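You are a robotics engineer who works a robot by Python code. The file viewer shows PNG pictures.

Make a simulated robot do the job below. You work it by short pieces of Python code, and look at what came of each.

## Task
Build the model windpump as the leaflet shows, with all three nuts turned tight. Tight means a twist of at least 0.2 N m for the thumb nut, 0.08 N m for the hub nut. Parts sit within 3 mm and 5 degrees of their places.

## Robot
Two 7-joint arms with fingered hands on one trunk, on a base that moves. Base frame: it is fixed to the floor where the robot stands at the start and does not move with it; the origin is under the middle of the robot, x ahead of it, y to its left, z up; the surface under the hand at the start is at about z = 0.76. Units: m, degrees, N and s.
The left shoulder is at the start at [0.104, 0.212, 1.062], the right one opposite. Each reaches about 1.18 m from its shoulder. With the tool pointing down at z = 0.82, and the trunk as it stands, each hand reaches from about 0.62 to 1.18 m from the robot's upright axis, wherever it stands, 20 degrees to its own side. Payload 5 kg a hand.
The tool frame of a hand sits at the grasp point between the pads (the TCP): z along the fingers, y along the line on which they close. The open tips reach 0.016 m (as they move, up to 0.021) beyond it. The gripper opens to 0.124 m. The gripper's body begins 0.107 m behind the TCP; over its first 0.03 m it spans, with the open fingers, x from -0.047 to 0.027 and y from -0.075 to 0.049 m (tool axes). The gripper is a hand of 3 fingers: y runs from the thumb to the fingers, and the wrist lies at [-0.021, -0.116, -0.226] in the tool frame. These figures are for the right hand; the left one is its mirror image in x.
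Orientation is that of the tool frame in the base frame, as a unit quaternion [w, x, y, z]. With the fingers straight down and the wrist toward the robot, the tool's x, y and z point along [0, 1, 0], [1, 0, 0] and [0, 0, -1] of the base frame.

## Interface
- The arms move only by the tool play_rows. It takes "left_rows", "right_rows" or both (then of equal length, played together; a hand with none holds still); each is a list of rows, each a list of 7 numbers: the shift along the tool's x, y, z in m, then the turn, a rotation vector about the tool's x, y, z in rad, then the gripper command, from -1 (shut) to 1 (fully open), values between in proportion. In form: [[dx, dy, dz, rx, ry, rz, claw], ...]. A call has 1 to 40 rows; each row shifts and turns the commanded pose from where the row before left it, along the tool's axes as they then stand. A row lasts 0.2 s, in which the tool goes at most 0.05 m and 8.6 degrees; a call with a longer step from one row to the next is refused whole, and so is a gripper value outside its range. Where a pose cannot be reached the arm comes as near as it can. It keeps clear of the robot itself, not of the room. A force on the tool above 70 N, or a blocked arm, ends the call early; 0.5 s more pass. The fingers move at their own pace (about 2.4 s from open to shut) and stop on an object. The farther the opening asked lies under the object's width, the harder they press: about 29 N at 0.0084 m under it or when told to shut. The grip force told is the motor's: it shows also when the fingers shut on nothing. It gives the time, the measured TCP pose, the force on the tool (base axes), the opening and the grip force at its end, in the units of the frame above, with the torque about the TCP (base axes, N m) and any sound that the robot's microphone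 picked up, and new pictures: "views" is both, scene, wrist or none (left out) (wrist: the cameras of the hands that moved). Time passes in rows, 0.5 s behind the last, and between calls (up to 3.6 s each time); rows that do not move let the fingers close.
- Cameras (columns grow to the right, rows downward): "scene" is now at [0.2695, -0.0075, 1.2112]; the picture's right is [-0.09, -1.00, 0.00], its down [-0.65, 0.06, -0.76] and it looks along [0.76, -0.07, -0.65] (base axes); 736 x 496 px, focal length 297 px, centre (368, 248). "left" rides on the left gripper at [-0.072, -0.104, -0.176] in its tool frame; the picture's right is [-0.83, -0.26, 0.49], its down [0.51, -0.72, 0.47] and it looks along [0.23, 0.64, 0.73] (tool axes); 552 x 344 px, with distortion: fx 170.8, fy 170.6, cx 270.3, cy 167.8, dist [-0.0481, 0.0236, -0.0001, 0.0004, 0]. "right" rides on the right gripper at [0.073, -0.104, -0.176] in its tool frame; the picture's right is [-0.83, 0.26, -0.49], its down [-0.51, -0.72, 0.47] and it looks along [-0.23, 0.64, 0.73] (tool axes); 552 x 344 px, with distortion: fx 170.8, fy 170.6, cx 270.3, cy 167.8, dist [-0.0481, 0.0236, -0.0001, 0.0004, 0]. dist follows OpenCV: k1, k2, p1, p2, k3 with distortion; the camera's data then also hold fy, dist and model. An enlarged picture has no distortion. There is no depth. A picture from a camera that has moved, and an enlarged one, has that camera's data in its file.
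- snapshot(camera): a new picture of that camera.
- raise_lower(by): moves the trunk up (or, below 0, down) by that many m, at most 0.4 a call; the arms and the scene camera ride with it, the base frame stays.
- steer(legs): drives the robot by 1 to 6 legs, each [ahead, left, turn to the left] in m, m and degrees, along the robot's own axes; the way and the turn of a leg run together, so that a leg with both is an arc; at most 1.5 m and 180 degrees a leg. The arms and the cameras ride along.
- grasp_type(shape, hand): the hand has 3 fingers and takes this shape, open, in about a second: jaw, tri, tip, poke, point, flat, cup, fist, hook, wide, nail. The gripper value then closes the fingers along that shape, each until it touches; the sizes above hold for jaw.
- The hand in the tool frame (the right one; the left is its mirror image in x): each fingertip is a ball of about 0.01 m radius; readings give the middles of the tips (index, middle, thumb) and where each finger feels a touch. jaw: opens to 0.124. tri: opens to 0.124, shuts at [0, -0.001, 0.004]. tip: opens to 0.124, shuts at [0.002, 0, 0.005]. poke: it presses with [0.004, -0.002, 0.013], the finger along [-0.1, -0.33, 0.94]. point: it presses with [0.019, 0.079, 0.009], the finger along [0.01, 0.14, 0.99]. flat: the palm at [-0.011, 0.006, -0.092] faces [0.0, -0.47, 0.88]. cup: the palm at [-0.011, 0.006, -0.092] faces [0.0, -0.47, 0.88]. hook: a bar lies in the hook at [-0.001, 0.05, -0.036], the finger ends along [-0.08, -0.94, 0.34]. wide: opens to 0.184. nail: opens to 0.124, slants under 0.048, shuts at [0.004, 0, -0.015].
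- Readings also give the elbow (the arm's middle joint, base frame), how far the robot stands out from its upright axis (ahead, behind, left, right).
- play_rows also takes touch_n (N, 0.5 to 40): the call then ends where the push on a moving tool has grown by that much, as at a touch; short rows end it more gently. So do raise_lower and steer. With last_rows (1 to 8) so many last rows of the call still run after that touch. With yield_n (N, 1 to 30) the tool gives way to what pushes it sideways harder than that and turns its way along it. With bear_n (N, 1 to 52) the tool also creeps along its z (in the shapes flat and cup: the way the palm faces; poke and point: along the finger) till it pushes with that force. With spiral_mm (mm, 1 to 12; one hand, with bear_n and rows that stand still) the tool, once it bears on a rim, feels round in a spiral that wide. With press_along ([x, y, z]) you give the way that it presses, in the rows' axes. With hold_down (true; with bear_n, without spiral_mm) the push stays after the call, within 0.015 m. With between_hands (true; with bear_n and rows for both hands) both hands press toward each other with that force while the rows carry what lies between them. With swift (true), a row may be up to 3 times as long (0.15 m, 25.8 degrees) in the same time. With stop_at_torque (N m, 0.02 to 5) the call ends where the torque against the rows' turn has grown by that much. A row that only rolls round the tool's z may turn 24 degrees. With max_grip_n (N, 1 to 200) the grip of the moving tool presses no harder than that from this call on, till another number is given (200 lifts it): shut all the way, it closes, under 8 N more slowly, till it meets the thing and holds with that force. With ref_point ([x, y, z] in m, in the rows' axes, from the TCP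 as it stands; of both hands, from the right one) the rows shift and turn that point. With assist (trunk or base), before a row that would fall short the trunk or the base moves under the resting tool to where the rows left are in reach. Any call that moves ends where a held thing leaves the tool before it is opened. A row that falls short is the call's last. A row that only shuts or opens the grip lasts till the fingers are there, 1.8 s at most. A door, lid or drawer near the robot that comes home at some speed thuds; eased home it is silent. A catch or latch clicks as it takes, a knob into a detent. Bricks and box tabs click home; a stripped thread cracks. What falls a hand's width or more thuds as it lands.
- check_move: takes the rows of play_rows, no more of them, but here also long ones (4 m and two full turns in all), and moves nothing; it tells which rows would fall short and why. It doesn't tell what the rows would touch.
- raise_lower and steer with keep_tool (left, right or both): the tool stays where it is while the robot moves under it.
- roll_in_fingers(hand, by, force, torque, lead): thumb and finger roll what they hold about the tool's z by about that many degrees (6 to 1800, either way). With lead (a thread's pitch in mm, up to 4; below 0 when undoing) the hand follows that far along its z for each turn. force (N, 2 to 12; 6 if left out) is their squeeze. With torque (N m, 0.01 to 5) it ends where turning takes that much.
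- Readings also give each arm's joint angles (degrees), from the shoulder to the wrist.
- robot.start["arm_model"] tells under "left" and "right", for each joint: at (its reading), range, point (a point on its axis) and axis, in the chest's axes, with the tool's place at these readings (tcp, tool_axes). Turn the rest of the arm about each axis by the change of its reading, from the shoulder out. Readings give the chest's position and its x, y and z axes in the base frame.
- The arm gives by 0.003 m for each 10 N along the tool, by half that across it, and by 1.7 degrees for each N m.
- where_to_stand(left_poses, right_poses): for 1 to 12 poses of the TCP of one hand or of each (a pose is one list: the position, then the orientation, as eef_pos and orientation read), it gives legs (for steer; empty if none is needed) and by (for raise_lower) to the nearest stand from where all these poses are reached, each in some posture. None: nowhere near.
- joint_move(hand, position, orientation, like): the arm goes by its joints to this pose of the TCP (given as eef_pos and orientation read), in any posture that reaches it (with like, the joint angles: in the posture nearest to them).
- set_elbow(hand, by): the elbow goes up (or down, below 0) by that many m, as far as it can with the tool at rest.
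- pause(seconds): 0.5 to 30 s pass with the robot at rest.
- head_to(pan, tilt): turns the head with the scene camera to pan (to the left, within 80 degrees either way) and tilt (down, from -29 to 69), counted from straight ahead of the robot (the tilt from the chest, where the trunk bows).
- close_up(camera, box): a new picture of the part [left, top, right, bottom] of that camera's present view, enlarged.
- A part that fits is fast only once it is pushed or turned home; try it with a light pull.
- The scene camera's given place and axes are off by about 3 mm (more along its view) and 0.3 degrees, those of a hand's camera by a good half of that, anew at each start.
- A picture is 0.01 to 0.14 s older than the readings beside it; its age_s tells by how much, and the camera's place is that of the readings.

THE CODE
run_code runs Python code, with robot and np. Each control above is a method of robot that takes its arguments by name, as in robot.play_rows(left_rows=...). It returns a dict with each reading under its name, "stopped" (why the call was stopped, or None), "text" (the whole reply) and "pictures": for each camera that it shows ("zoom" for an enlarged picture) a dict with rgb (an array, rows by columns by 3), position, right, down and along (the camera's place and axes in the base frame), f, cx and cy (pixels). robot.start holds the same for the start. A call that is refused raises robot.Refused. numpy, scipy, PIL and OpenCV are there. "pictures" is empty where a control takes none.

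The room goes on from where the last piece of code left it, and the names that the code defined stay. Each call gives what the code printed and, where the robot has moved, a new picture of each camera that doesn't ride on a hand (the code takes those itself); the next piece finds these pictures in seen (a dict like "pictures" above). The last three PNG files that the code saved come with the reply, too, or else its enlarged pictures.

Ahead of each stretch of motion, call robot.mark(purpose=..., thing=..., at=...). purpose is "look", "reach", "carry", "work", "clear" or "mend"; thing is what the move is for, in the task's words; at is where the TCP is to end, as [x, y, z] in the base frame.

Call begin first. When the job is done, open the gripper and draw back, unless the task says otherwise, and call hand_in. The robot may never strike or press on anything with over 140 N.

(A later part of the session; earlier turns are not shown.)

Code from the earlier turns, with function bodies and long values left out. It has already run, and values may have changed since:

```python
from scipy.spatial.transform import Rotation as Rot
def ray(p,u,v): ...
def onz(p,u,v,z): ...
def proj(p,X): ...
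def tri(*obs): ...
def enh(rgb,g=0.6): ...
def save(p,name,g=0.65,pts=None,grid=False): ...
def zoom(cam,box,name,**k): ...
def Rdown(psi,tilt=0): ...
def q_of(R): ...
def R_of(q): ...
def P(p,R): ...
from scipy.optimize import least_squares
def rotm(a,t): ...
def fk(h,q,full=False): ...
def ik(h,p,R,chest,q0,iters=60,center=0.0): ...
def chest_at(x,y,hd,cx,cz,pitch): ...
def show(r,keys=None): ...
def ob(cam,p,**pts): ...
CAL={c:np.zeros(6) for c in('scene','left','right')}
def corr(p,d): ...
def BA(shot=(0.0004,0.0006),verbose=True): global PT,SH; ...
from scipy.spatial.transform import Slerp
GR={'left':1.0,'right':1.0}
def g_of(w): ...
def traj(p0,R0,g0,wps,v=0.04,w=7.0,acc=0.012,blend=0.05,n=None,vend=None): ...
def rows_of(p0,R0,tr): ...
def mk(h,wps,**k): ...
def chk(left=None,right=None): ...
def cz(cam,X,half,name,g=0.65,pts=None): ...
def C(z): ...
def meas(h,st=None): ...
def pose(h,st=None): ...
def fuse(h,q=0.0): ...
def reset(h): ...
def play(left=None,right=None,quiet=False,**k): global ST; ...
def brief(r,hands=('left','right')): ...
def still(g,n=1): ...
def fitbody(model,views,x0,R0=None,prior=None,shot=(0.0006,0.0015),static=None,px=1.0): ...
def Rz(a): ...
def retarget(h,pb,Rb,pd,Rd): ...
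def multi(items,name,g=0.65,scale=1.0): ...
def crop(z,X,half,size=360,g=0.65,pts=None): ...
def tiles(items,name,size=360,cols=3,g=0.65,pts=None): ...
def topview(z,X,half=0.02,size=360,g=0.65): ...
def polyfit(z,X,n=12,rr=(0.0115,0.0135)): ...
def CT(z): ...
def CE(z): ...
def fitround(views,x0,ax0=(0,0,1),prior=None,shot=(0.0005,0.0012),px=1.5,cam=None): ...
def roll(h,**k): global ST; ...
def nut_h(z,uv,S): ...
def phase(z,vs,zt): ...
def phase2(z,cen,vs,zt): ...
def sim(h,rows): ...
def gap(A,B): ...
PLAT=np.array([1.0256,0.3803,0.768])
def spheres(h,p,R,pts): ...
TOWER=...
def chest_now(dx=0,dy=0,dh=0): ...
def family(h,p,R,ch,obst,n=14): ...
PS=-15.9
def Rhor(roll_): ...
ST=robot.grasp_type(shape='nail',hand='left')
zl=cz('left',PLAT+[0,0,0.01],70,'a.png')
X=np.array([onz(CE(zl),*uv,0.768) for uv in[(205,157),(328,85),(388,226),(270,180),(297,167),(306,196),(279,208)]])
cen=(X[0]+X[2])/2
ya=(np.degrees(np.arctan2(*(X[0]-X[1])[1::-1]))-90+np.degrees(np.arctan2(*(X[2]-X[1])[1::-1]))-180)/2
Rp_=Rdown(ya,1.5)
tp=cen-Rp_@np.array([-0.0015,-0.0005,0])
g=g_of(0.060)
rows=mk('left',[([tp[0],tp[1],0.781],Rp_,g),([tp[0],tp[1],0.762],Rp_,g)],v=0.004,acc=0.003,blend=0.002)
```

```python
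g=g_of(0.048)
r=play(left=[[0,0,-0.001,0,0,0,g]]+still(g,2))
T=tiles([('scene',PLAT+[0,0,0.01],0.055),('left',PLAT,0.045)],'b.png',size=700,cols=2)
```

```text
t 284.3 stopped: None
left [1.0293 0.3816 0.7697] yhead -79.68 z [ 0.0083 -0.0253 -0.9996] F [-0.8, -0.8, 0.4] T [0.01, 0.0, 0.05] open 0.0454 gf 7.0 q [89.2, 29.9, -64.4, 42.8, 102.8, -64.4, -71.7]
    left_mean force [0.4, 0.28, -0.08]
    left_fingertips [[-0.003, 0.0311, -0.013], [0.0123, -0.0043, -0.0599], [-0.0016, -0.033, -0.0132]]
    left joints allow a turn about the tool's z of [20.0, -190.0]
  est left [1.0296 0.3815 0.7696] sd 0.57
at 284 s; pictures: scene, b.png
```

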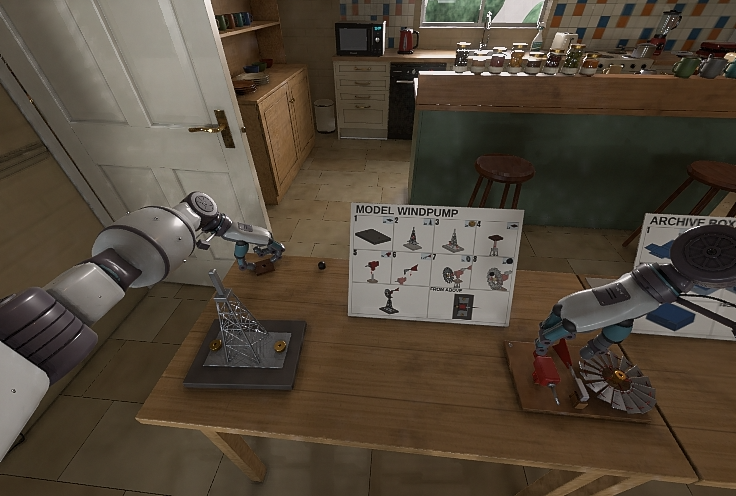

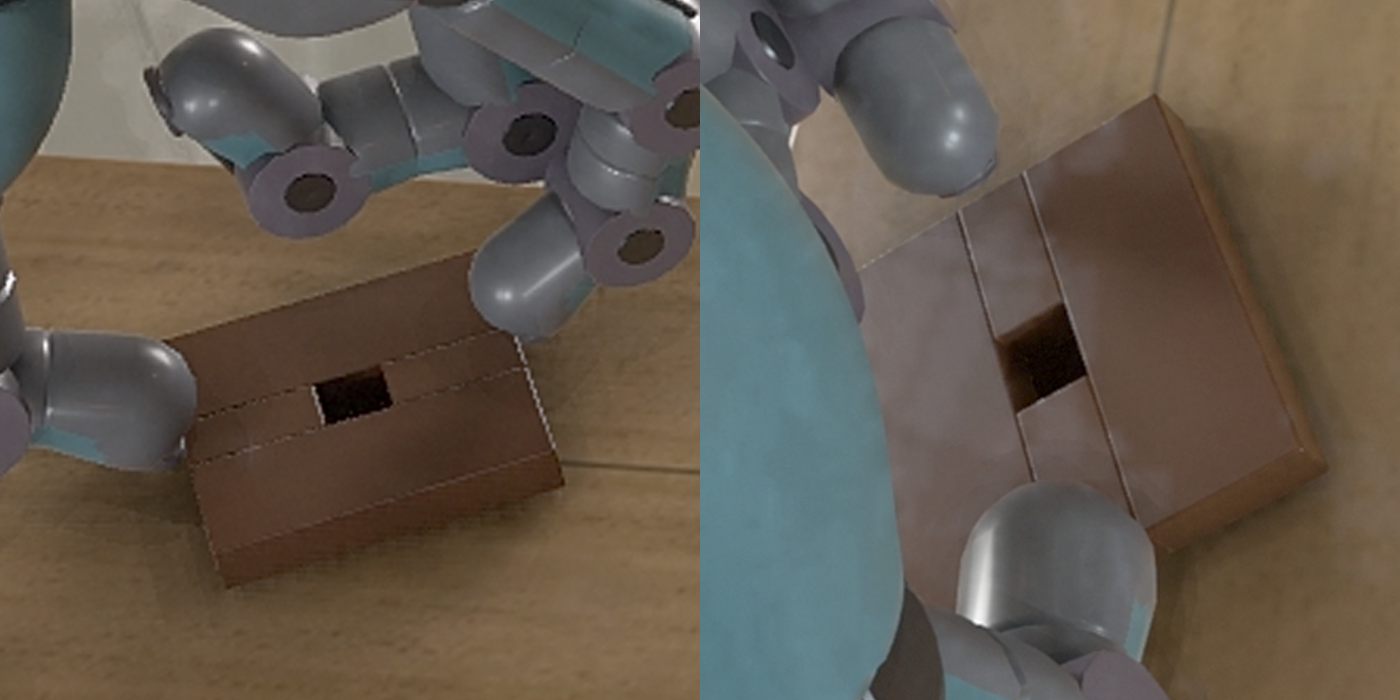

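```python
g=g_of(0.0525)
p,R=pose('left')
rows=still(g,3)+rows_of(p,R,[(p+[-0.0003,0.0003,-0.0015*k],R,g) for k in range(1,9)])
r=play(left=rows,touch_n=3)
T=tiles([('scene',PLAT+[0,0,0.005],0.055),('left',PLAT,0.045)],'b.png',size=700,cols=2)
```

```text
t 287.3 stopped: stopped in row 11 (left hand): the force on the tool changed by as much as was asked; the commanded pose now lies on the row's line, as far along as the tool got
  > stopped in row 11 (left hand): the force on the tool changed by as much as was asked; the commanded pose now lies on the row's line, as far along as the tool got
left [1.0284 0.381  0.7606] yhead -79.68 z [ 0.0083 -0.0253 -0.9996] F [-0.8, 0.2, 1.1] T [0.0, 0.01, 0.01] open 0.0525 gf 0.0 q [88.7, 29.4, -64.1, 41.9, 102.7, -64.2, -72.5]
    left_fingertips [[-0.0017, 0.0362, -0.0108], [0.0125, -0.0045, -0.0564], [-0.0022, -0.0366, -0.013]]
    left_touch [[-0.002, 0.0273, -0.0084], None, [-0.0021, -0.0279, -0.0092]]
    left joints allow a turn about the tool's z of [10.0, -180.0]
  est left [1.0284 0.381  0.7606] sd 0.8
at 287 s; pictures: scene, b.png
```

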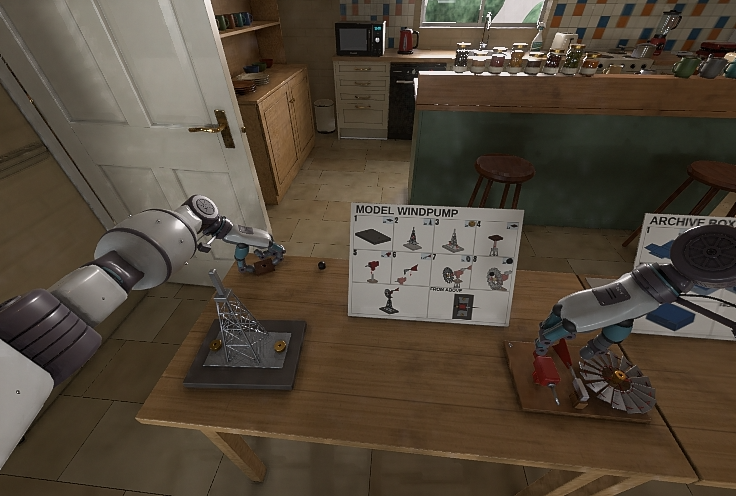

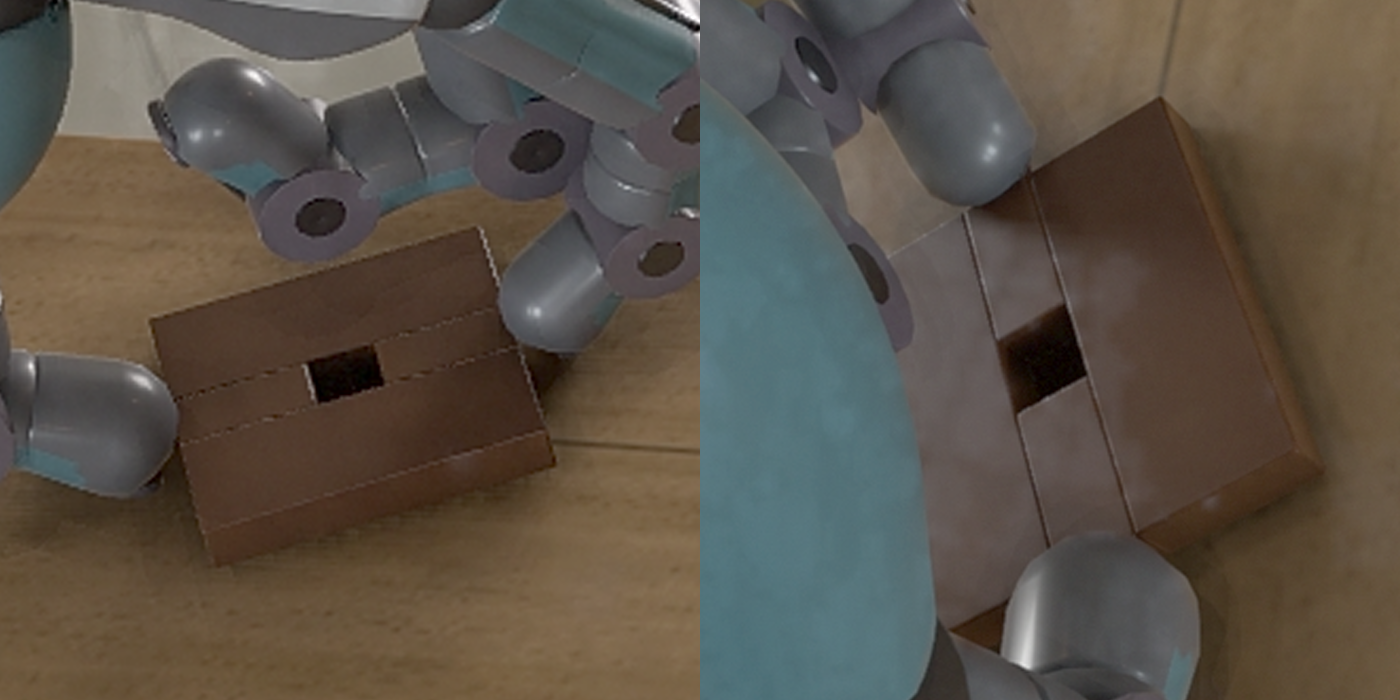

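```python
r=play(left=still(-1,3),max_grip_n=5)
T=tiles([('scene',PLAT+[0,0,0.005],0.055),('left',PLAT,0.045)],'a.png',size=700,cols=2)
```

```text
t 288.4 stopped: None
left [1.0284 0.381  0.7604] yhead -79.68 z [ 0.0083 -0.0253 -0.9996] F [-0.5, 0.1, 0.4] T [-0.01, 0.01, 0.02] open 0.0526 gf 5.3 q [88.7, 29.4, -64.0, 41.8, 102.7, -64.2, -72.5]
    left_mean force [0.24, -0.05, 0.79]
    left_fingertips [[-0.003, 0.0351, -0.0106], [0.0131, -0.0042, -0.0657], [-0.0028, -0.0357, -0.0123]]
    left_touch [[-0.0027, 0.0279, -0.0077], None, [-0.0014, -0.0277, -0.0103]]
    left joints allow a turn about the tool's z of [10.0, -180.0]
  est left [1.0284 0.381  0.7605] sd 0.57
at 288 s; pictures: scene, a.png
```

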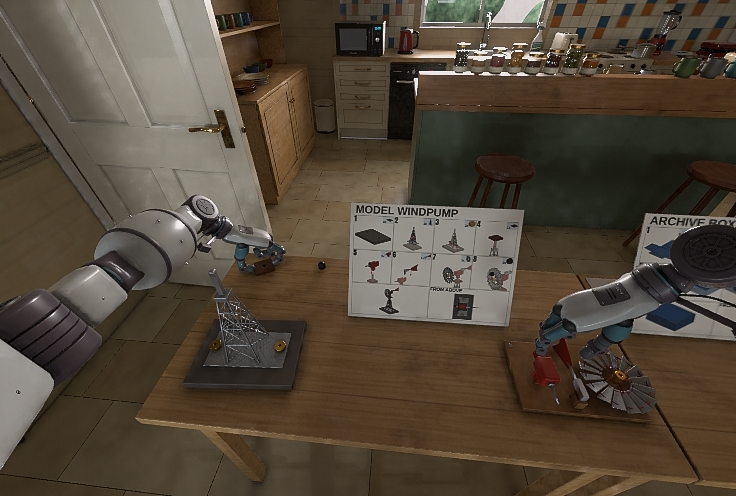

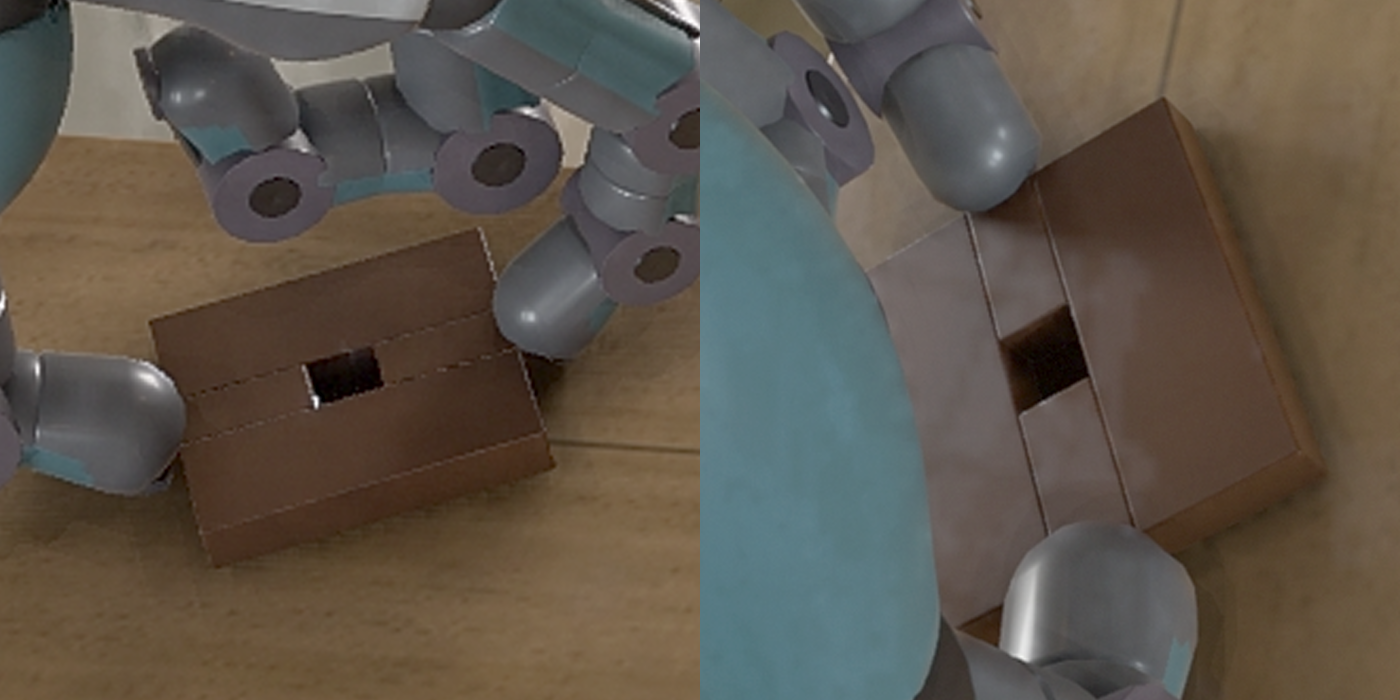

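```python
robot.mark(purpose='carry',thing='platform',at=[0.725,0.41,1.0])
r=play(left=[[0,0,-d,0,0,0,-1] for d in(0.002,0.004,0.006,0.006,0.003)]+still(-1,3))
T=tiles([('scene',PLAT+[0,0,0.025],0.055),('left',PLAT+[0,0,0.021],0.045)],'a.png',size=700,cols=2)
```

```text
t 290.1 stopped: None
left [1.0291 0.3818 0.781 ] yhead -79.68 z [ 0.0083 -0.0253 -0.9996] F [-0.2, 0.3, 0.2] T [0.01, 0.01, 0.03] open 0.0519 gf 4.8 q [89.5, 30.6, -63.8, 44.3, 102.1, -65.1, -70.4]
    left_mean force [0.06, 0.32, -0.38]
    left_fingertips [[-0.0035, 0.0327, -0.0111], [0.0131, -0.0047, -0.0692], [-0.0021, -0.0342, -0.0137]]
    left_touch [[0.0033, 0.0279, -0.002], None, [0.0025, -0.0285, -0.0023]]
    left joints allow a turn about the tool's z of [20.0, -190.0]
  est left [1.0286 0.3816 0.7813] sd 0.49
at 290 s; pictures: scene, a.png
```

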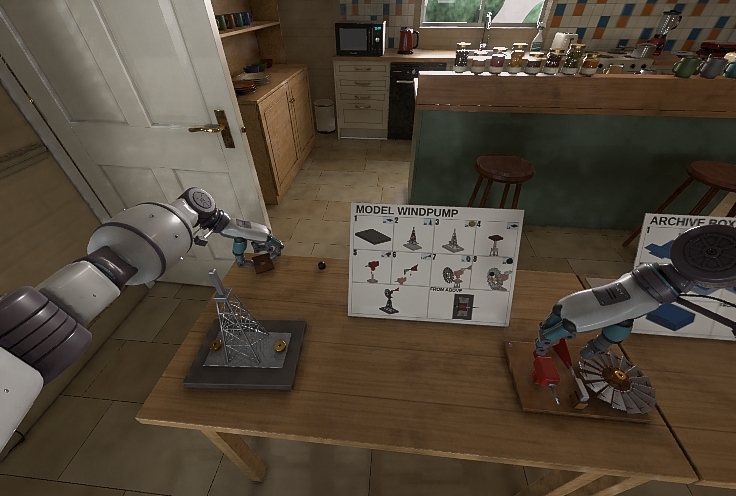

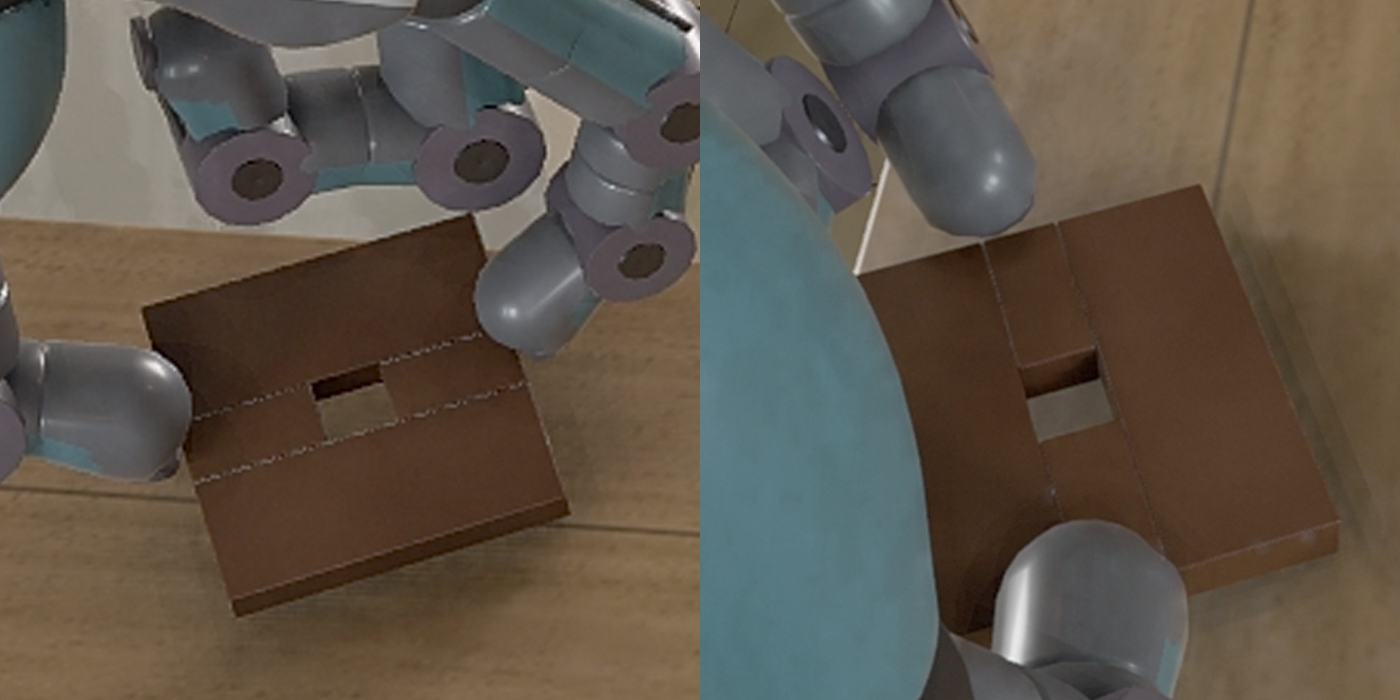

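```python
hw=0.0272; hh=0.0055
PM=dict(c1=(hw,-hw,0),c2=(-hw,-hw,0),c3=(-hw,hw,0),c4=(hw,hw,0),b2=(-hw,-hw,-0.008),b3=(-hw,hw,-0.008),h1=(hh,-hh,0),h2=(-hh,-hh,0),h3=(-hh,hh,0),h4=(hh,hh,0))
pp,Rp=fitbody(PM,[(T[0],dict(c1=(471,214),c2=(565,497),c3=(233,600),c4=(143,308),b2=(570,514),b3=(239,617),h1=(382,364),h2=(399,424),h3=(329,442),h4=(312,384))),
(T[1],dict(c2=(1199,185),c3=(1339,521),b3=(1337,551),h1=(1020,367),h2=(1097,347),h3=(1116,421),h4=(1040,442)))],[1.027,0.381,0.785],Rz(10)@Rot.from_euler('y',-25,degrees=True).as_matrix(),px=2)
print('low edge',pp+Rp@np.array(PM['b2']),pp+Rp@np.array(PM['b3']))
p,R=pose('left'); print('centre in tool',R.T@(pp-p),'normal in tool',R.T@Rp[:,2])
```

```text
rms 1.83 max 4.6 p [1.0255 0.3841 0.7841] zyx [ 11.3858 -27.9614  -0.3814] sd mm [0.7875 0.7741 1.0587] deg [0.5516 0.66   0.3749]
low edge [1.0109 0.3534 0.7645] [1.0004 0.4068 0.7641]
centre in tool [-0.0025 -0.0029 -0.0029] normal in tool [-0.4657  0.0254 -0.8846]
at 290 s; pictures: none, as the robot has not moved
```

```python
POST=np.array([0.7248,0.4103,1.0425])
p,R=pose('left'); PLp=R.T@(pp-p); PLR=R.T@Rp
def hand_for(pb,Rb,offp,offR):
    Rh=Rb@offR.T; return np.array(pb)-Rh@offp,Rh
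for hd in(PS,PS+90):
    e,Re=hand_for(POST+[0,0,0.03],Rz(hd),PLp,PLR)
    mid=Slerp([0,1],Rot.from_matrix([R,Re]))
    rows=mk('left',[(p+[-0.005,0.003,0.07],None,-1),([0.95,0.41,1.02],mid(0.35).as_matrix(),-1),([0.80,0.42,1.11],mid(0.9).as_matrix(),-1),(e+[0.005,0,0.02],Re,-1),(e,Re,-1)],v=0.03,acc=0.006,blend=0.05)
    s=sim('left',rows); print(hd,len(rows),[round(float(gap(b[0],TOWER)),2) for b in s],[round(b[2]) for b in s],s[-1][3].round()); chk(left=rows)
    e2,_=hand_for([POST[0],POST[1],0.99],Rz(hd),PLp,PLR)
    chk(left=rows+rows_of(e,Re,[(e2,Re,-1)]))
```

```text
-15.9 24 [0.09, 0.09, 0.1, 0.1, 0.11, 0.12, 0.13, 0.14, 0.16, 0.17, 0.16, 0.14, 0.13, 0.1, 0.08, 0.06, 0.05, 0.03, 0.01, -0.0, -0.01, -0.02, -0.03, -0.03] [43, 44, 46, 47, 45, 42, 38, 35, 32, 29, 26, 23, 21, 18, 16, 14, 13, 13, 14, 16, 17, 17, 18, 18] [101.  53. -69.  92. 128. -97. -44.]
every row is in reach
left fingertips at the last pose, as now bent (base frame): [[0.72, 0.373, 1.081], [0.77, 0.399, 1.124], [0.74, 0.437, 1.081]]
every row is in reach
left fingertips at the last pose, as now bent (base frame): [[0.719, 0.373, 0.999], [0.769, 0.399, 1.042], [0.739, 0.437, 0.998]]
74.1 24 [0.09, 0.09, 0.1, 0.1, 0.11, 0.13, 0.14, 0.15, 0.16, 0.17, 0.16, 0.14, 0.13, 0.1, 0.08, 0.06, 0.05, 0.03, 0.01, -0.0, -0.01, -0.02, -0.03, -0.03] [43, 44, 46, 47, 46, 46, 46, 46, 47, 47, 47, 48, 50, 47, 42, 36, 31, 26, 22, 19, 17, 16, 16, 16] [ 80.  78. -51. 128.  78. -52.  53.]
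every row is in reach
left fingertips at the last pose, as now bent (base frame): [[0.761, 0.402, 1.081], [0.736, 0.452, 1.124], [0.697, 0.422, 1.081]]
every row is in reach
left fingertips at the last pose, as now bent (base frame): [[0.761, 0.402, 0.999], [0.736, 0.452, 1.042], [0.697, 0.422, 0.998]]
at 290 s; pictures: scene
```

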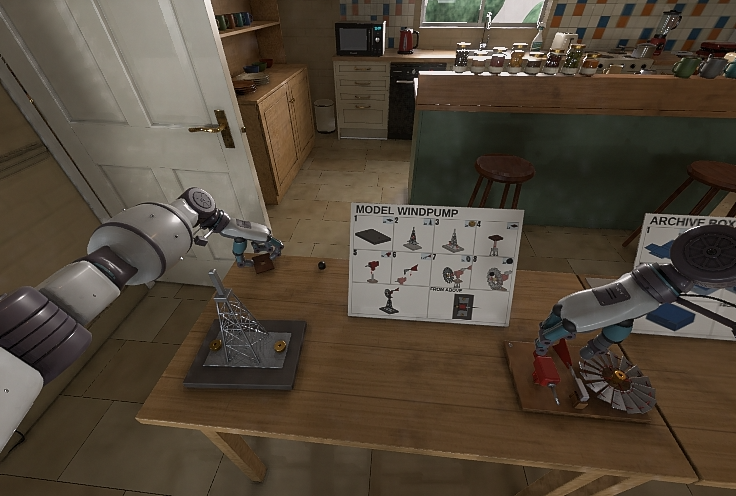

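```python
r=play(left=mk('left',[(p+[-0.004,0.002,0.045],None,-1)],v=0.012,acc=0.005))
T2=tiles([('left',pose('left')[0]+R@PLp,0.045)],'a.png',size=700,cols=1,pts=[pose('left')[0]+R@PLp+R@PLR@np.array(v) for v in PM.values()])
c=CT(T[1]); print([onz(c,*uv,0) for uv in[(1199,185),(1339,521),(1020,367)]])
```

```text
t 291.8 stopped: None
left [1.0258 0.3837 0.8258] yhead -79.68 z [ 0.0083 -0.0253 -0.9996] F [0.5, -0.1, -0.2] T [-0.02, 0.0, -0.02] open 0.0519 gf 5.4 q [90.9, 33.4, -63.0, 50.1, 100.8, -66.8, -65.7]
    left_fingertips [[-0.0035, 0.0327, -0.0111], [0.0131, -0.0047, -0.0692], [-0.0021, -0.0342, -0.0137]]
    left_touch [[0.0039, 0.0285, -0.0021], None, [0.0031, -0.0282, -0.0012]]
    left joints allow a turn about the tool's z of [30.0, -190.0]
  est left [1.025  0.3837 0.8261] sd 0.46
[array([-0.0296,  0.019 ,  0.    ]), array([-0.0299, -0.0321,  0.    ]), array([0.0037, 0.0075, 0.    ])]
at 292 s; pictures: scene, a.png
```

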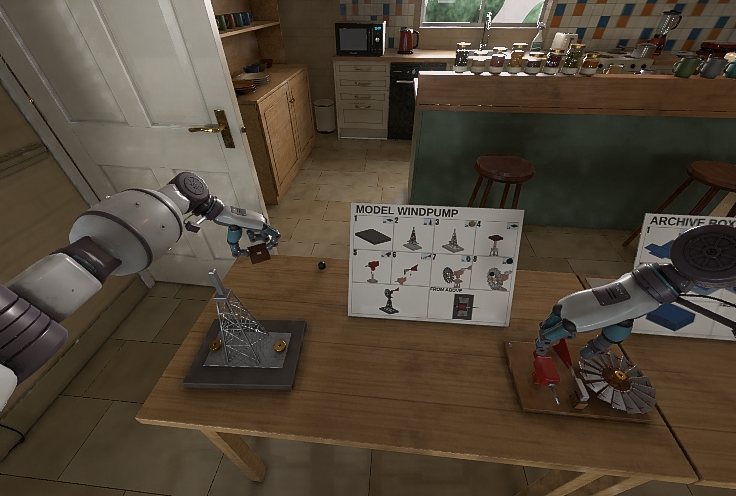

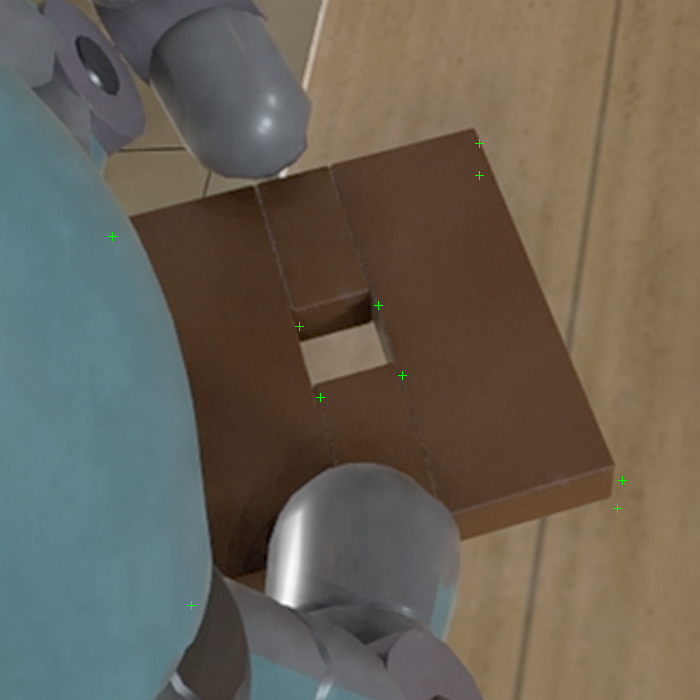

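```python
c=CT(T2[0]); print([onz(c,*uv,0) for uv in[(474,128),(614,464),(294,311)]])
p,R=pose('left')
e,Re=hand_for(POST+[0,0,0.028],Rz(PS),PLp,PLR)
mid=Slerp([0,1],Rot.from_matrix([R,Re]))
rows=mk('left',[([0.96,0.41,1.02],mid(0.35).as_matrix(),-1),([0.80,0.42,1.11],mid(0.9).as_matrix(),-1),(e+[0.005,0,0.02],Re,-1),(e,Re,-1)],v=0.03,acc=0.006,blend=0.05)
r=play(left=rows)
T=tiles([('scene',POST+[0,0,0.012],0.05),('left',POST+[0,0,0.018],0.045),('right',POST+[0,0,0.012],0.06)],'a.png',size=600,cols=3,pts=[POST])
```

```text
[array([-0.0297,  0.0188,  0.    ]), array([-0.03  , -0.0321,  0.    ]), array([0.0037, 0.0073, 0.    ])]
t 296.7 stopped: None
left [0.7252 0.4059 1.0686] yhead -105.55 z [-0.46    0.0999 -0.8823] F [-0.5, 0.3, 0.7] T [0.03, 0.02, -0.02] open 0.0519 gf 5.5 q [96.1, 51.4, -61.8, 91.6, 125.5, -99.5, -41.2]
    left_fingertips [[-0.0035, 0.0327, -0.0111], [0.0131, -0.0047, -0.0692], [-0.0021, -0.0342, -0.0137]]
    left_touch [[0.0043, 0.0281, -0.0027], None, [0.0025, -0.0279, -0.0014]]
    left joints allow a turn about the tool's z of [80.0, -230.0]
  est left [0.7251 0.4063 1.068 ] sd 0.64
at 297 s; pictures: scene, a.png
```

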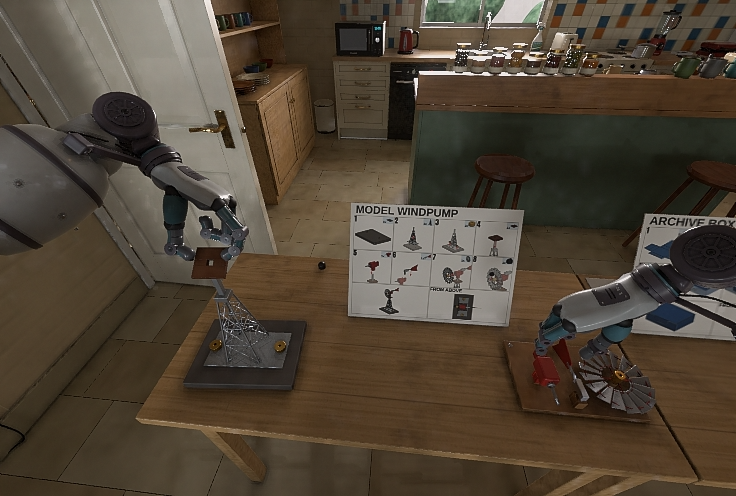

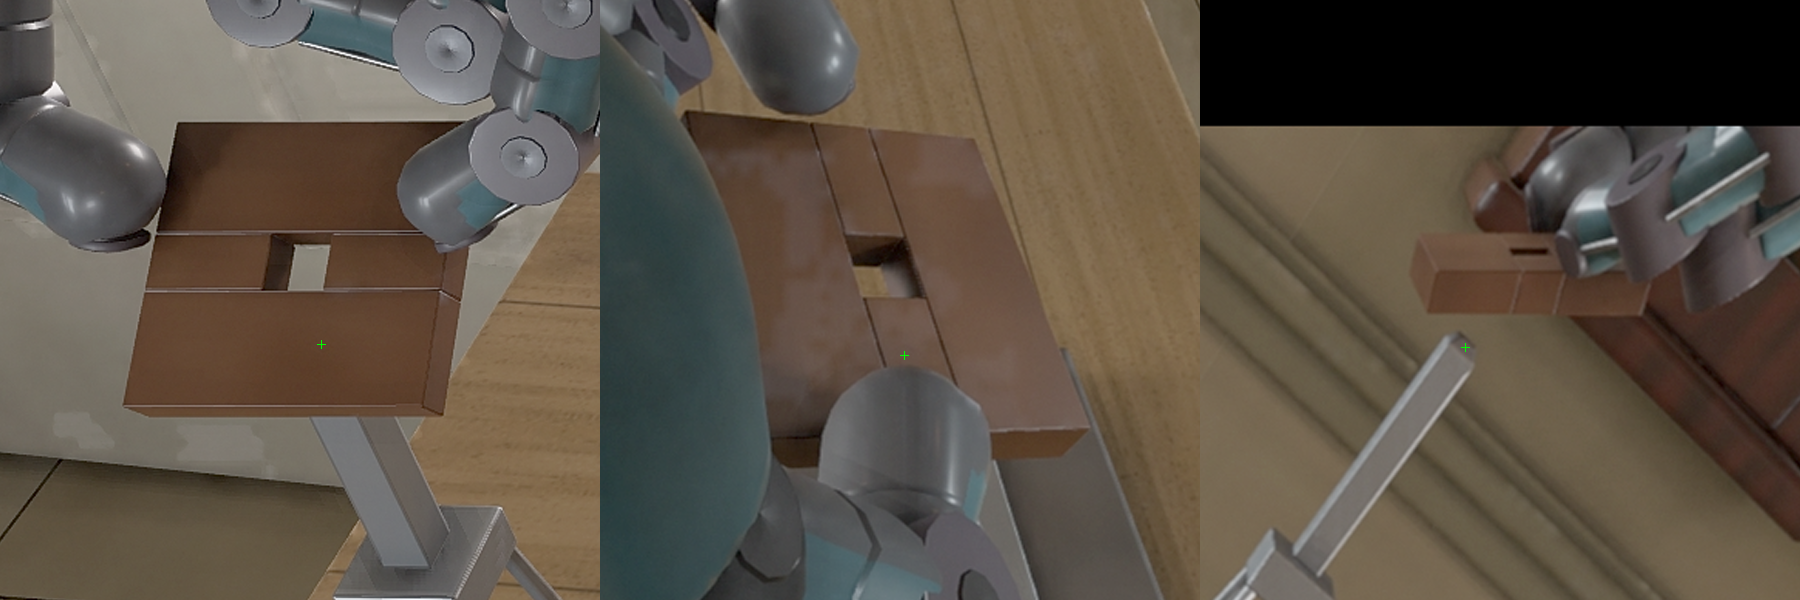

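```python
capz=0.9797; ch_=0.0127
for k,(a,b) in dict(kNL=(-1,1),kNR=(-1,-1),kFR=(1,-1)).items(): PT[k]=np.r_[POST[:2],capz]+Rz(PS)@np.array([a*ch_,b*ch_,0])
pp2,Rp2=fitbody(PM,[(T[0],dict(c2=(424,405),c3=(124,405),c4=(178,123),b2=(444,415),b3=(144,416),h1=(332,234),h2=(324,290),h3=(263,290),h4=(272,234))),
(T[1],dict(c1=(686,112),c2=(973,139),c3=(1090,427),b3=(1065,456),h1=(845,234),h2=(904,236),h3=(927,298),h4=(863,298))),
(T[2],dict(c2=(1436,270),b2=(1427,313),c3=(1419,235),b1=(1641,314)) if False else dict(c2=(1436,270),b2=(1427,313),c3=(1419,235)))],POST+[0,0,0.028],Rz(PS)@Rot.from_euler('y',-28,degrees=True).as_matrix(),px=2)
p,R=pose('left'); PLp2=R.T@(pp2-p); PLR2=R.T@Rp2
print(PLp,PLp2,PLR[:,2],PLR2[:,2])
D=PLR2@PLR.T; rvv=Rot.from_matrix(D).as_rotvec(); print('turn',np.degrees(rvv))
piv=np.linalg.lstsq(np.eye(3)-D,PLp2-D@PLp,rcond=0.05)[0]; print('pivot tool',piv,'in plat',PLR2.T@(piv-PLp2))
print('touch pivot in plat',PLR2.T@(np.array([0.0033,0,-0.002])-PLp2))
T3=tiles([('scene',[POST[0],POST[1],0.985],0.03),('right',POST+[0,0,-0.02],0.05)],'a.png',size=700,cols=2,pts=[POST,PT['kNL'],PT['kNR'],PT['kFR']])
```

```text
rms 1.84 max 5.1 p [0.7241 0.4075 1.0668] zyx [-14.6253 -31.1617   0.6573] sd mm [0.7258 0.6983 0.7557] deg [0.3495 0.4689 0.246 ]
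[-0.0025 -0.0029 -0.0029] [-0.0006 -0.0009  0.0016] [-0.4657  0.0254 -0.8846] [-0.8572  0.0464 -0.5129]
turn [ 0.9633 31.3388 -0.7541]
pivot tool [ 0.0066 -0.0003 -0.004 ] in plat [ 0.0086 -0.0007 -0.0033]
touch pivot in plat [ 0.0051 -0.001  -0.0014]
at 297 s; pictures: a.png
```

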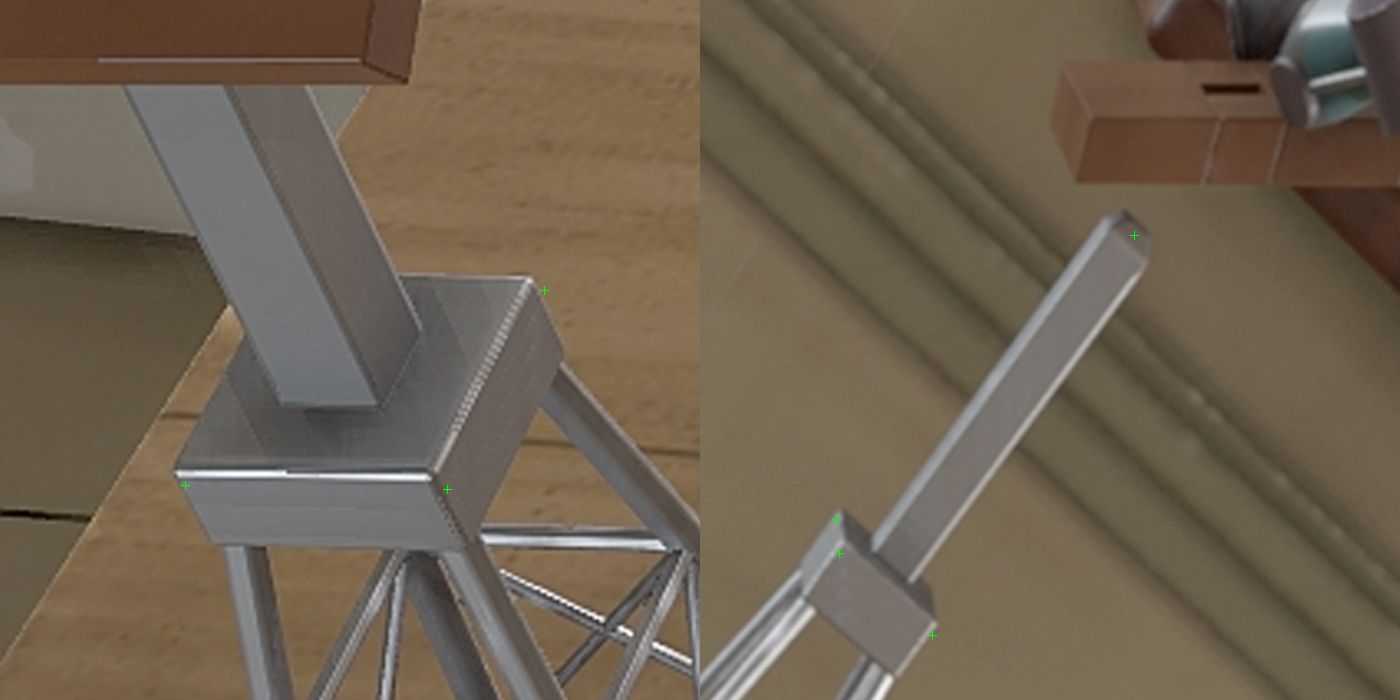

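```python
def joint(bodies,views,shot=(0.0006,0.0015),px=2.0,verbose=True):
    """bodies: name->(model,p0,R0,prior6); views: (pic,{(body,key):uv}); shots shared per camera"""
    bn=list(bodies); cams=sorted({z['cam'] for z,o in views})
    def un(x): return {b:(bodies[b][1]+x[6*i:6*i+3],Rot.from_rotvec(x[6*i+3:6*i+6]).as_matrix()@bodies[b][2]) for i,b in enumerate(bn)}
    def f(x):
        B=un(x); e=[]; o0=6*len(bn)
        for z,o in views:
            j=cams.index(z['cam']); c=corr(z,CAL[z['cam']]+x[o0+6*j:o0+6*j+6])
            for (b,k),uv in o.items():
                m=bodies[b][0][k]
                if isinstance(m,list):   # a line through two model points
                    q=proj(c,np.array([B[b][0]+B[b][1]@np.array(a) for a in m])); d=q[1]-q[0]; n=np.array([d[1],-d[0]])/np.linalg.norm(d)
                    for w in np.atleast_2d(uv): e.append(n@(w-q[0])/px)
                else: e+=list((proj(c,B[b][0]+B[b][1]@np.array(m))-np.array(uv))/px)
        f.n=len(e)
        for j in range(len(cams)):
            d=x[o0+6*j:o0+6*j+6]; e+=list(d[:3]/shot[0])+list(d[3:]/shot[1])
        for i,b in enumerate(bn): e+=list(x[6*i:6*i+6]/np.array(bodies[b][3]))
        return np.array(e)
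    s=least_squares(f,np.zeros(6*len(bn)+6*len(cams)),x_scale=0.001,loss='soft_l1',f_scale=2); B=un(s.x)
    cov=np.linalg.pinv(s.jac.T@s.jac)
    if verbose:
        print('rms',round(np.sqrt((s.fun[:f.n]**2).mean())*px,2),'max',round(np.abs(s.fun[:f.n]).max()*px,1))
        for i,b in enumerate(bn): print(b,B[b][0],Rot.from_matrix(B[b][1]).as_euler('ZYX',degrees=True).round(2),'sd',(np.sqrt(np.diag(cov))[6*i:6*i+6]*np.r_[[1000]*3,[57.3]*3]).round(2))
        if len(bn)>1:
            A=np.zeros((3,len(s.x))); A[:,:3]=np.eye(3); A[:,6:9]=-np.eye(3); print('rel sd mm',np.sqrt(np.diag(A@cov@A.T))*1000)
    return B
ph_=0.005
TWM=dict(top=(0,0,0),kNL=(-ch_,ch_,-0.0622),kNR=(-ch_,-ch_,-0.0622),kFR=(ch_,-ch_,-0.0622),kFL=(ch_,ch_,-0.0622),pNL=(-ph_,ph_,-0.0622),pNR=(-ph_,-ph_,-0.0622),pFR=(ph_,-ph_,-0.0622),pFL=(ph_,ph_,-0.0622),
 eNL=[(-ph_,ph_,-0.06),(-ph_,ph_,-0.005)],eNR=[(-ph_,-ph_,-0.06),(-ph_,-ph_,-0.005)],eFR=[(ph_,-ph_,-0.06),(ph_,-ph_,-0.005)],eFL=[(ph_,ph_,-0.06),(ph_,ph_,-0.005)])
def K(b,**k): return {(b,a):v for a,v in k.items()}
FREE=[1,1,1,1,1,1]; UPR=[0.003,0.003,0.002,0.001,0.001,0.02]
B=joint({'pl':(PM,pp2,Rp2,FREE),'tw':(TWM,POST,Rz(PS),UPR)},
 [(T[0],K('pl',c2=(424,405),c3=(124,405),c4=(178,123),b2=(444,415),b3=(144,416),h1=(332,234),h2=(324,290),h3=(263,290),h4=(272,234))),
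  (T[1],K('pl',c1=(686,112),c2=(973,139),c3=(1090,427),b3=(1065,456),h1=(845,234),h2=(904,236),h3=(927,298),h4=(863,298))),
  (T3[0],{**K('tw',kNL=(176,473),kNR=(433,477),kFR=(532,279),pNL=(280,404),pNR=(379,406),pFR=(420,333),eNL=(126,88),eNR=(226,88),eFR=(307,88)),**K('pl',c2=(362,60),b2=(408,82))}),
  (T3[1],{**K('tw',top=(1136,228),kNL=(841,511),kFR=(935,622),eNL=(1103,222),eFR=(1147,268)),**K('pl',c2=(1090,118),b2=(1077,182),c3=(1064,62))})])
pp2,Rp2=B['pl']; pt_,Rt_=B['tw']
print('platform rel tower',Rt_.T@(pp2-pt_))
```

```text
rms 2.33 max 6.1
pl [0.7238 0.4074 1.0666] [-14.62 -31.35   0.72] sd [0.71 0.68 0.7  0.27 0.4  0.2 ]
tw [0.7273 0.412  1.0443] [-16.28   0.     0.  ] sd [0.78 0.75 0.74 0.06 0.06 0.48]
rel sd mm [0.3146 0.2088 0.2931]
platform rel tower [-0.0021 -0.0054  0.0223]
at 297 s; pictures: none, as the robot has not moved
```

```python
POST=np.array([0.7262,0.4113,1.0435]); PS=-16.1
U=np.array([np.cos(np.radians(PS)),np.sin(np.radians(PS)),0]); Wv=np.array([-U[1],U[0],0]); Z=np.array([0,0,1.])
p,R=pose('left'); R2=Rz(-1.5)@R
def at(x,dz): return (p+U*(x+0.0021)+Wv*0.0054+Z*dz,R2,-1)
tr=[(p+Wv*0.002-Z*0.001,Rz(-0.7)@R,-1),(p+Wv*0.0045-Z*0.004-U*0.0005,R2,-1),at(-0.0028,-0.007),at(-0.0028,-0.009),at(-0.0028,-0.010)]
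r=play(left=rows_of(p,R,tr))
T=tiles([('scene',POST+[0,0,0.005],0.04),('left',POST+[0,0,0.008],0.025),('right',POST+[0,0,0.0],0.04)],'a.png',size=600,cols=3)
```

```text
t 297.9 stopped: None
left [0.726  0.4118 1.0576] yhead -107.39 z [-0.4571  0.1167 -0.8817] F [0.5, -0.3, -0.7] T [0.01, 0.01, 0.02] open 0.0513 gf 4.9 q [95.4, 51.3, -61.9, 90.9, 125.1, -100.7, -43.4]
    left_fingertips [[-0.0034, 0.0346, -0.0113], [0.0131, -0.0047, -0.0692], [-0.0037, -0.034, -0.0138]]
    left_touch [[0.0037, 0.0292, -0.0021], None, [0.0023, -0.0276, -0.003]]
    left joints allow a turn about the tool's z of [90.0, -240.0]
  est left [0.7259 0.4118 1.0578] sd 0.52
at 298 s; pictures: scene, a.png
```

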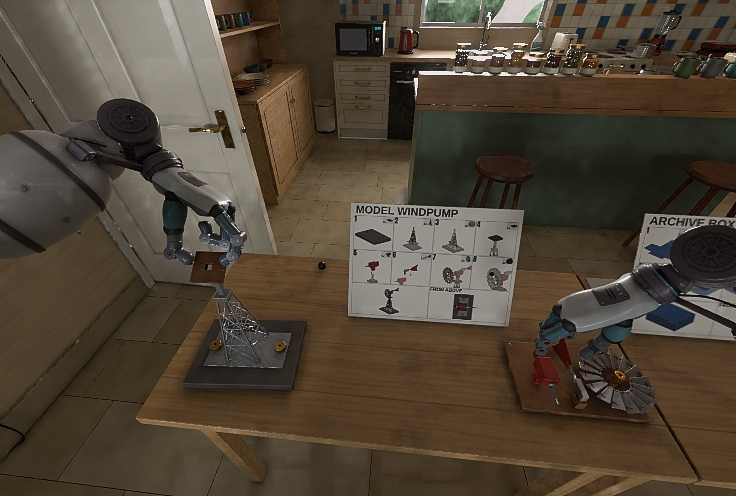

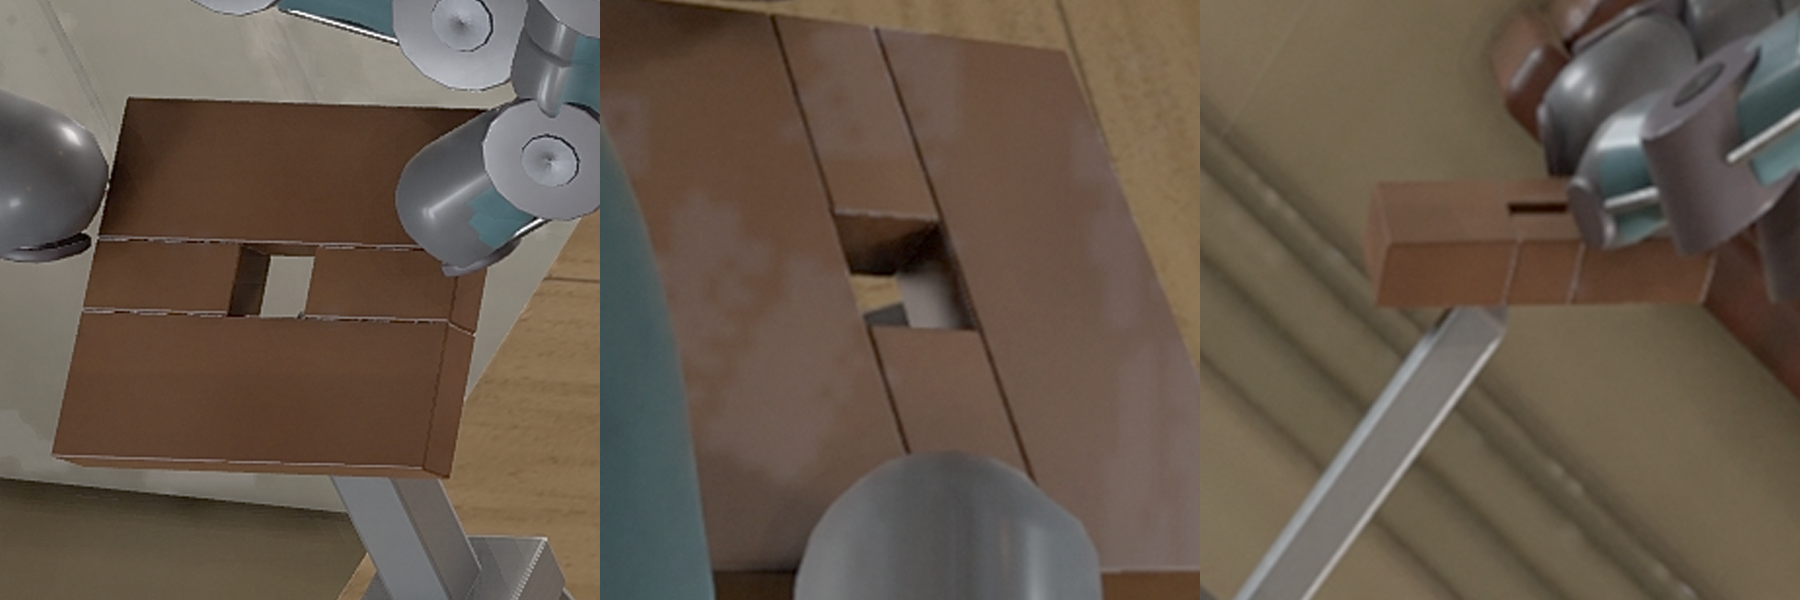

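```python
B=joint({'pl':(PM,pp2+[0,0.005,-0.01],Rz(-1.5)@Rp2,FREE),'tw':(TWM,pt_,Rz(PS),[0.001,0.001,0.0007,0.001,0.001,0.01])},
 [(T[0],{**K('pl',c2=(423,466),c3=(53,455),c4=(128,98),b2=(449,478),h1=(316,247),h2=(305,318),h3=(228,315),h4=(240,244)),**K('tw',eNL=[(332,479),(370,550)],eNR=[(391,480),(440,590)],eFR=[(444,478),(480,565)],kFR=(545,539))}),
  (T[1],K('pl',h1=(832,212),h2=(938,217),h3=(981,331),h4=(870,329),c2=(1062,51))),
  (T[2],{**K('pl',c2=(1391,243),b2=(1379,306),c3=(1378,183)),**K('tw',eNL=[(1440,320),(1236,595)],eFR=[(1502,343),(1300,595)])})],px=3)
pp3,Rp3=B['pl']; pt3,Rt3=B['tw']; print('rel',Rt3.T@(pp3-pt3),'near rim',Rt3.T@(pp3+Rp3@np.array([-0.0055,0,-0.008])-pt3))
```

```text
rms 2.8 max 8.8
pl [0.7246 0.4126 1.0564] [-16.66 -32.19   1.64] sd [0.62 0.6  0.69 0.48 0.68 0.38]
tw [0.7268 0.4112 1.0441] [-16.32   0.01   0.  ] sd [0.71 0.68 0.63 0.06 0.06 0.57]
rel sd mm [0.5731 0.3667 0.7276]
rel [-0.0025  0.0008  0.0122] near rim [-0.0029  0.001   0.0025]
at 298 s; pictures: none, as the robot has not moved
```

```python
p,R=pose('left')
def at(x,dz): return (p+U*x-Wv*0.0008+Z*dz,R,-1)
tr=[at(-0.0006,-0.0005),at(-0.0006,-0.002),at(-0.0006,-0.0035),at(-0.0006,-0.005)]+[at(-0.0006+0.0034*k/6,-0.005-0.008*k/6) for k in range(1,7)]+[at(0.0028,-0.013-0.0015*k) for k in range(1,4)]
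r=play(left=rows_of(p,R,tr),touch_n=2.5)
T=tiles([('scene',POST+[0,0,0.0],0.045),('left',POST+[0,0,0.0],0.03),('right',POST+[0,0,0.0],0.04)],'a.png',size=600,cols=3)
```

```text
t 300.0 stopped: stopped in row 8 (left hand): the held thing left the tool; the commanded pose is now the measured one
  > stopped in row 8 (left hand): the held thing left the tool; the commanded pose is now the measured one
left [0.7281 0.4095 1.0497] yhead -107.33 z [-0.4577  0.1129 -0.8819] F [0.3, 1.4, 0.0] T [0.0, 0.01, -0.02] open 0.0465 gf 5.0 q [94.8, 51.0, -61.9, 90.7, 124.5, -100.4, -43.8]
    left_fingertips [[-0.0034, 0.0312, -0.0133], [0.0131, -0.0047, -0.0692], [-0.0033, -0.0325, -0.0147]]
    left_touch [None, None, [0.0025, -0.0248, -0.0031]]
    left joints allow a turn about the tool's z of [90.0, -240.0]
  est left [0.7281 0.4095 1.0497] sd 0.8
at 301 s; pictures: scene, a.png
```

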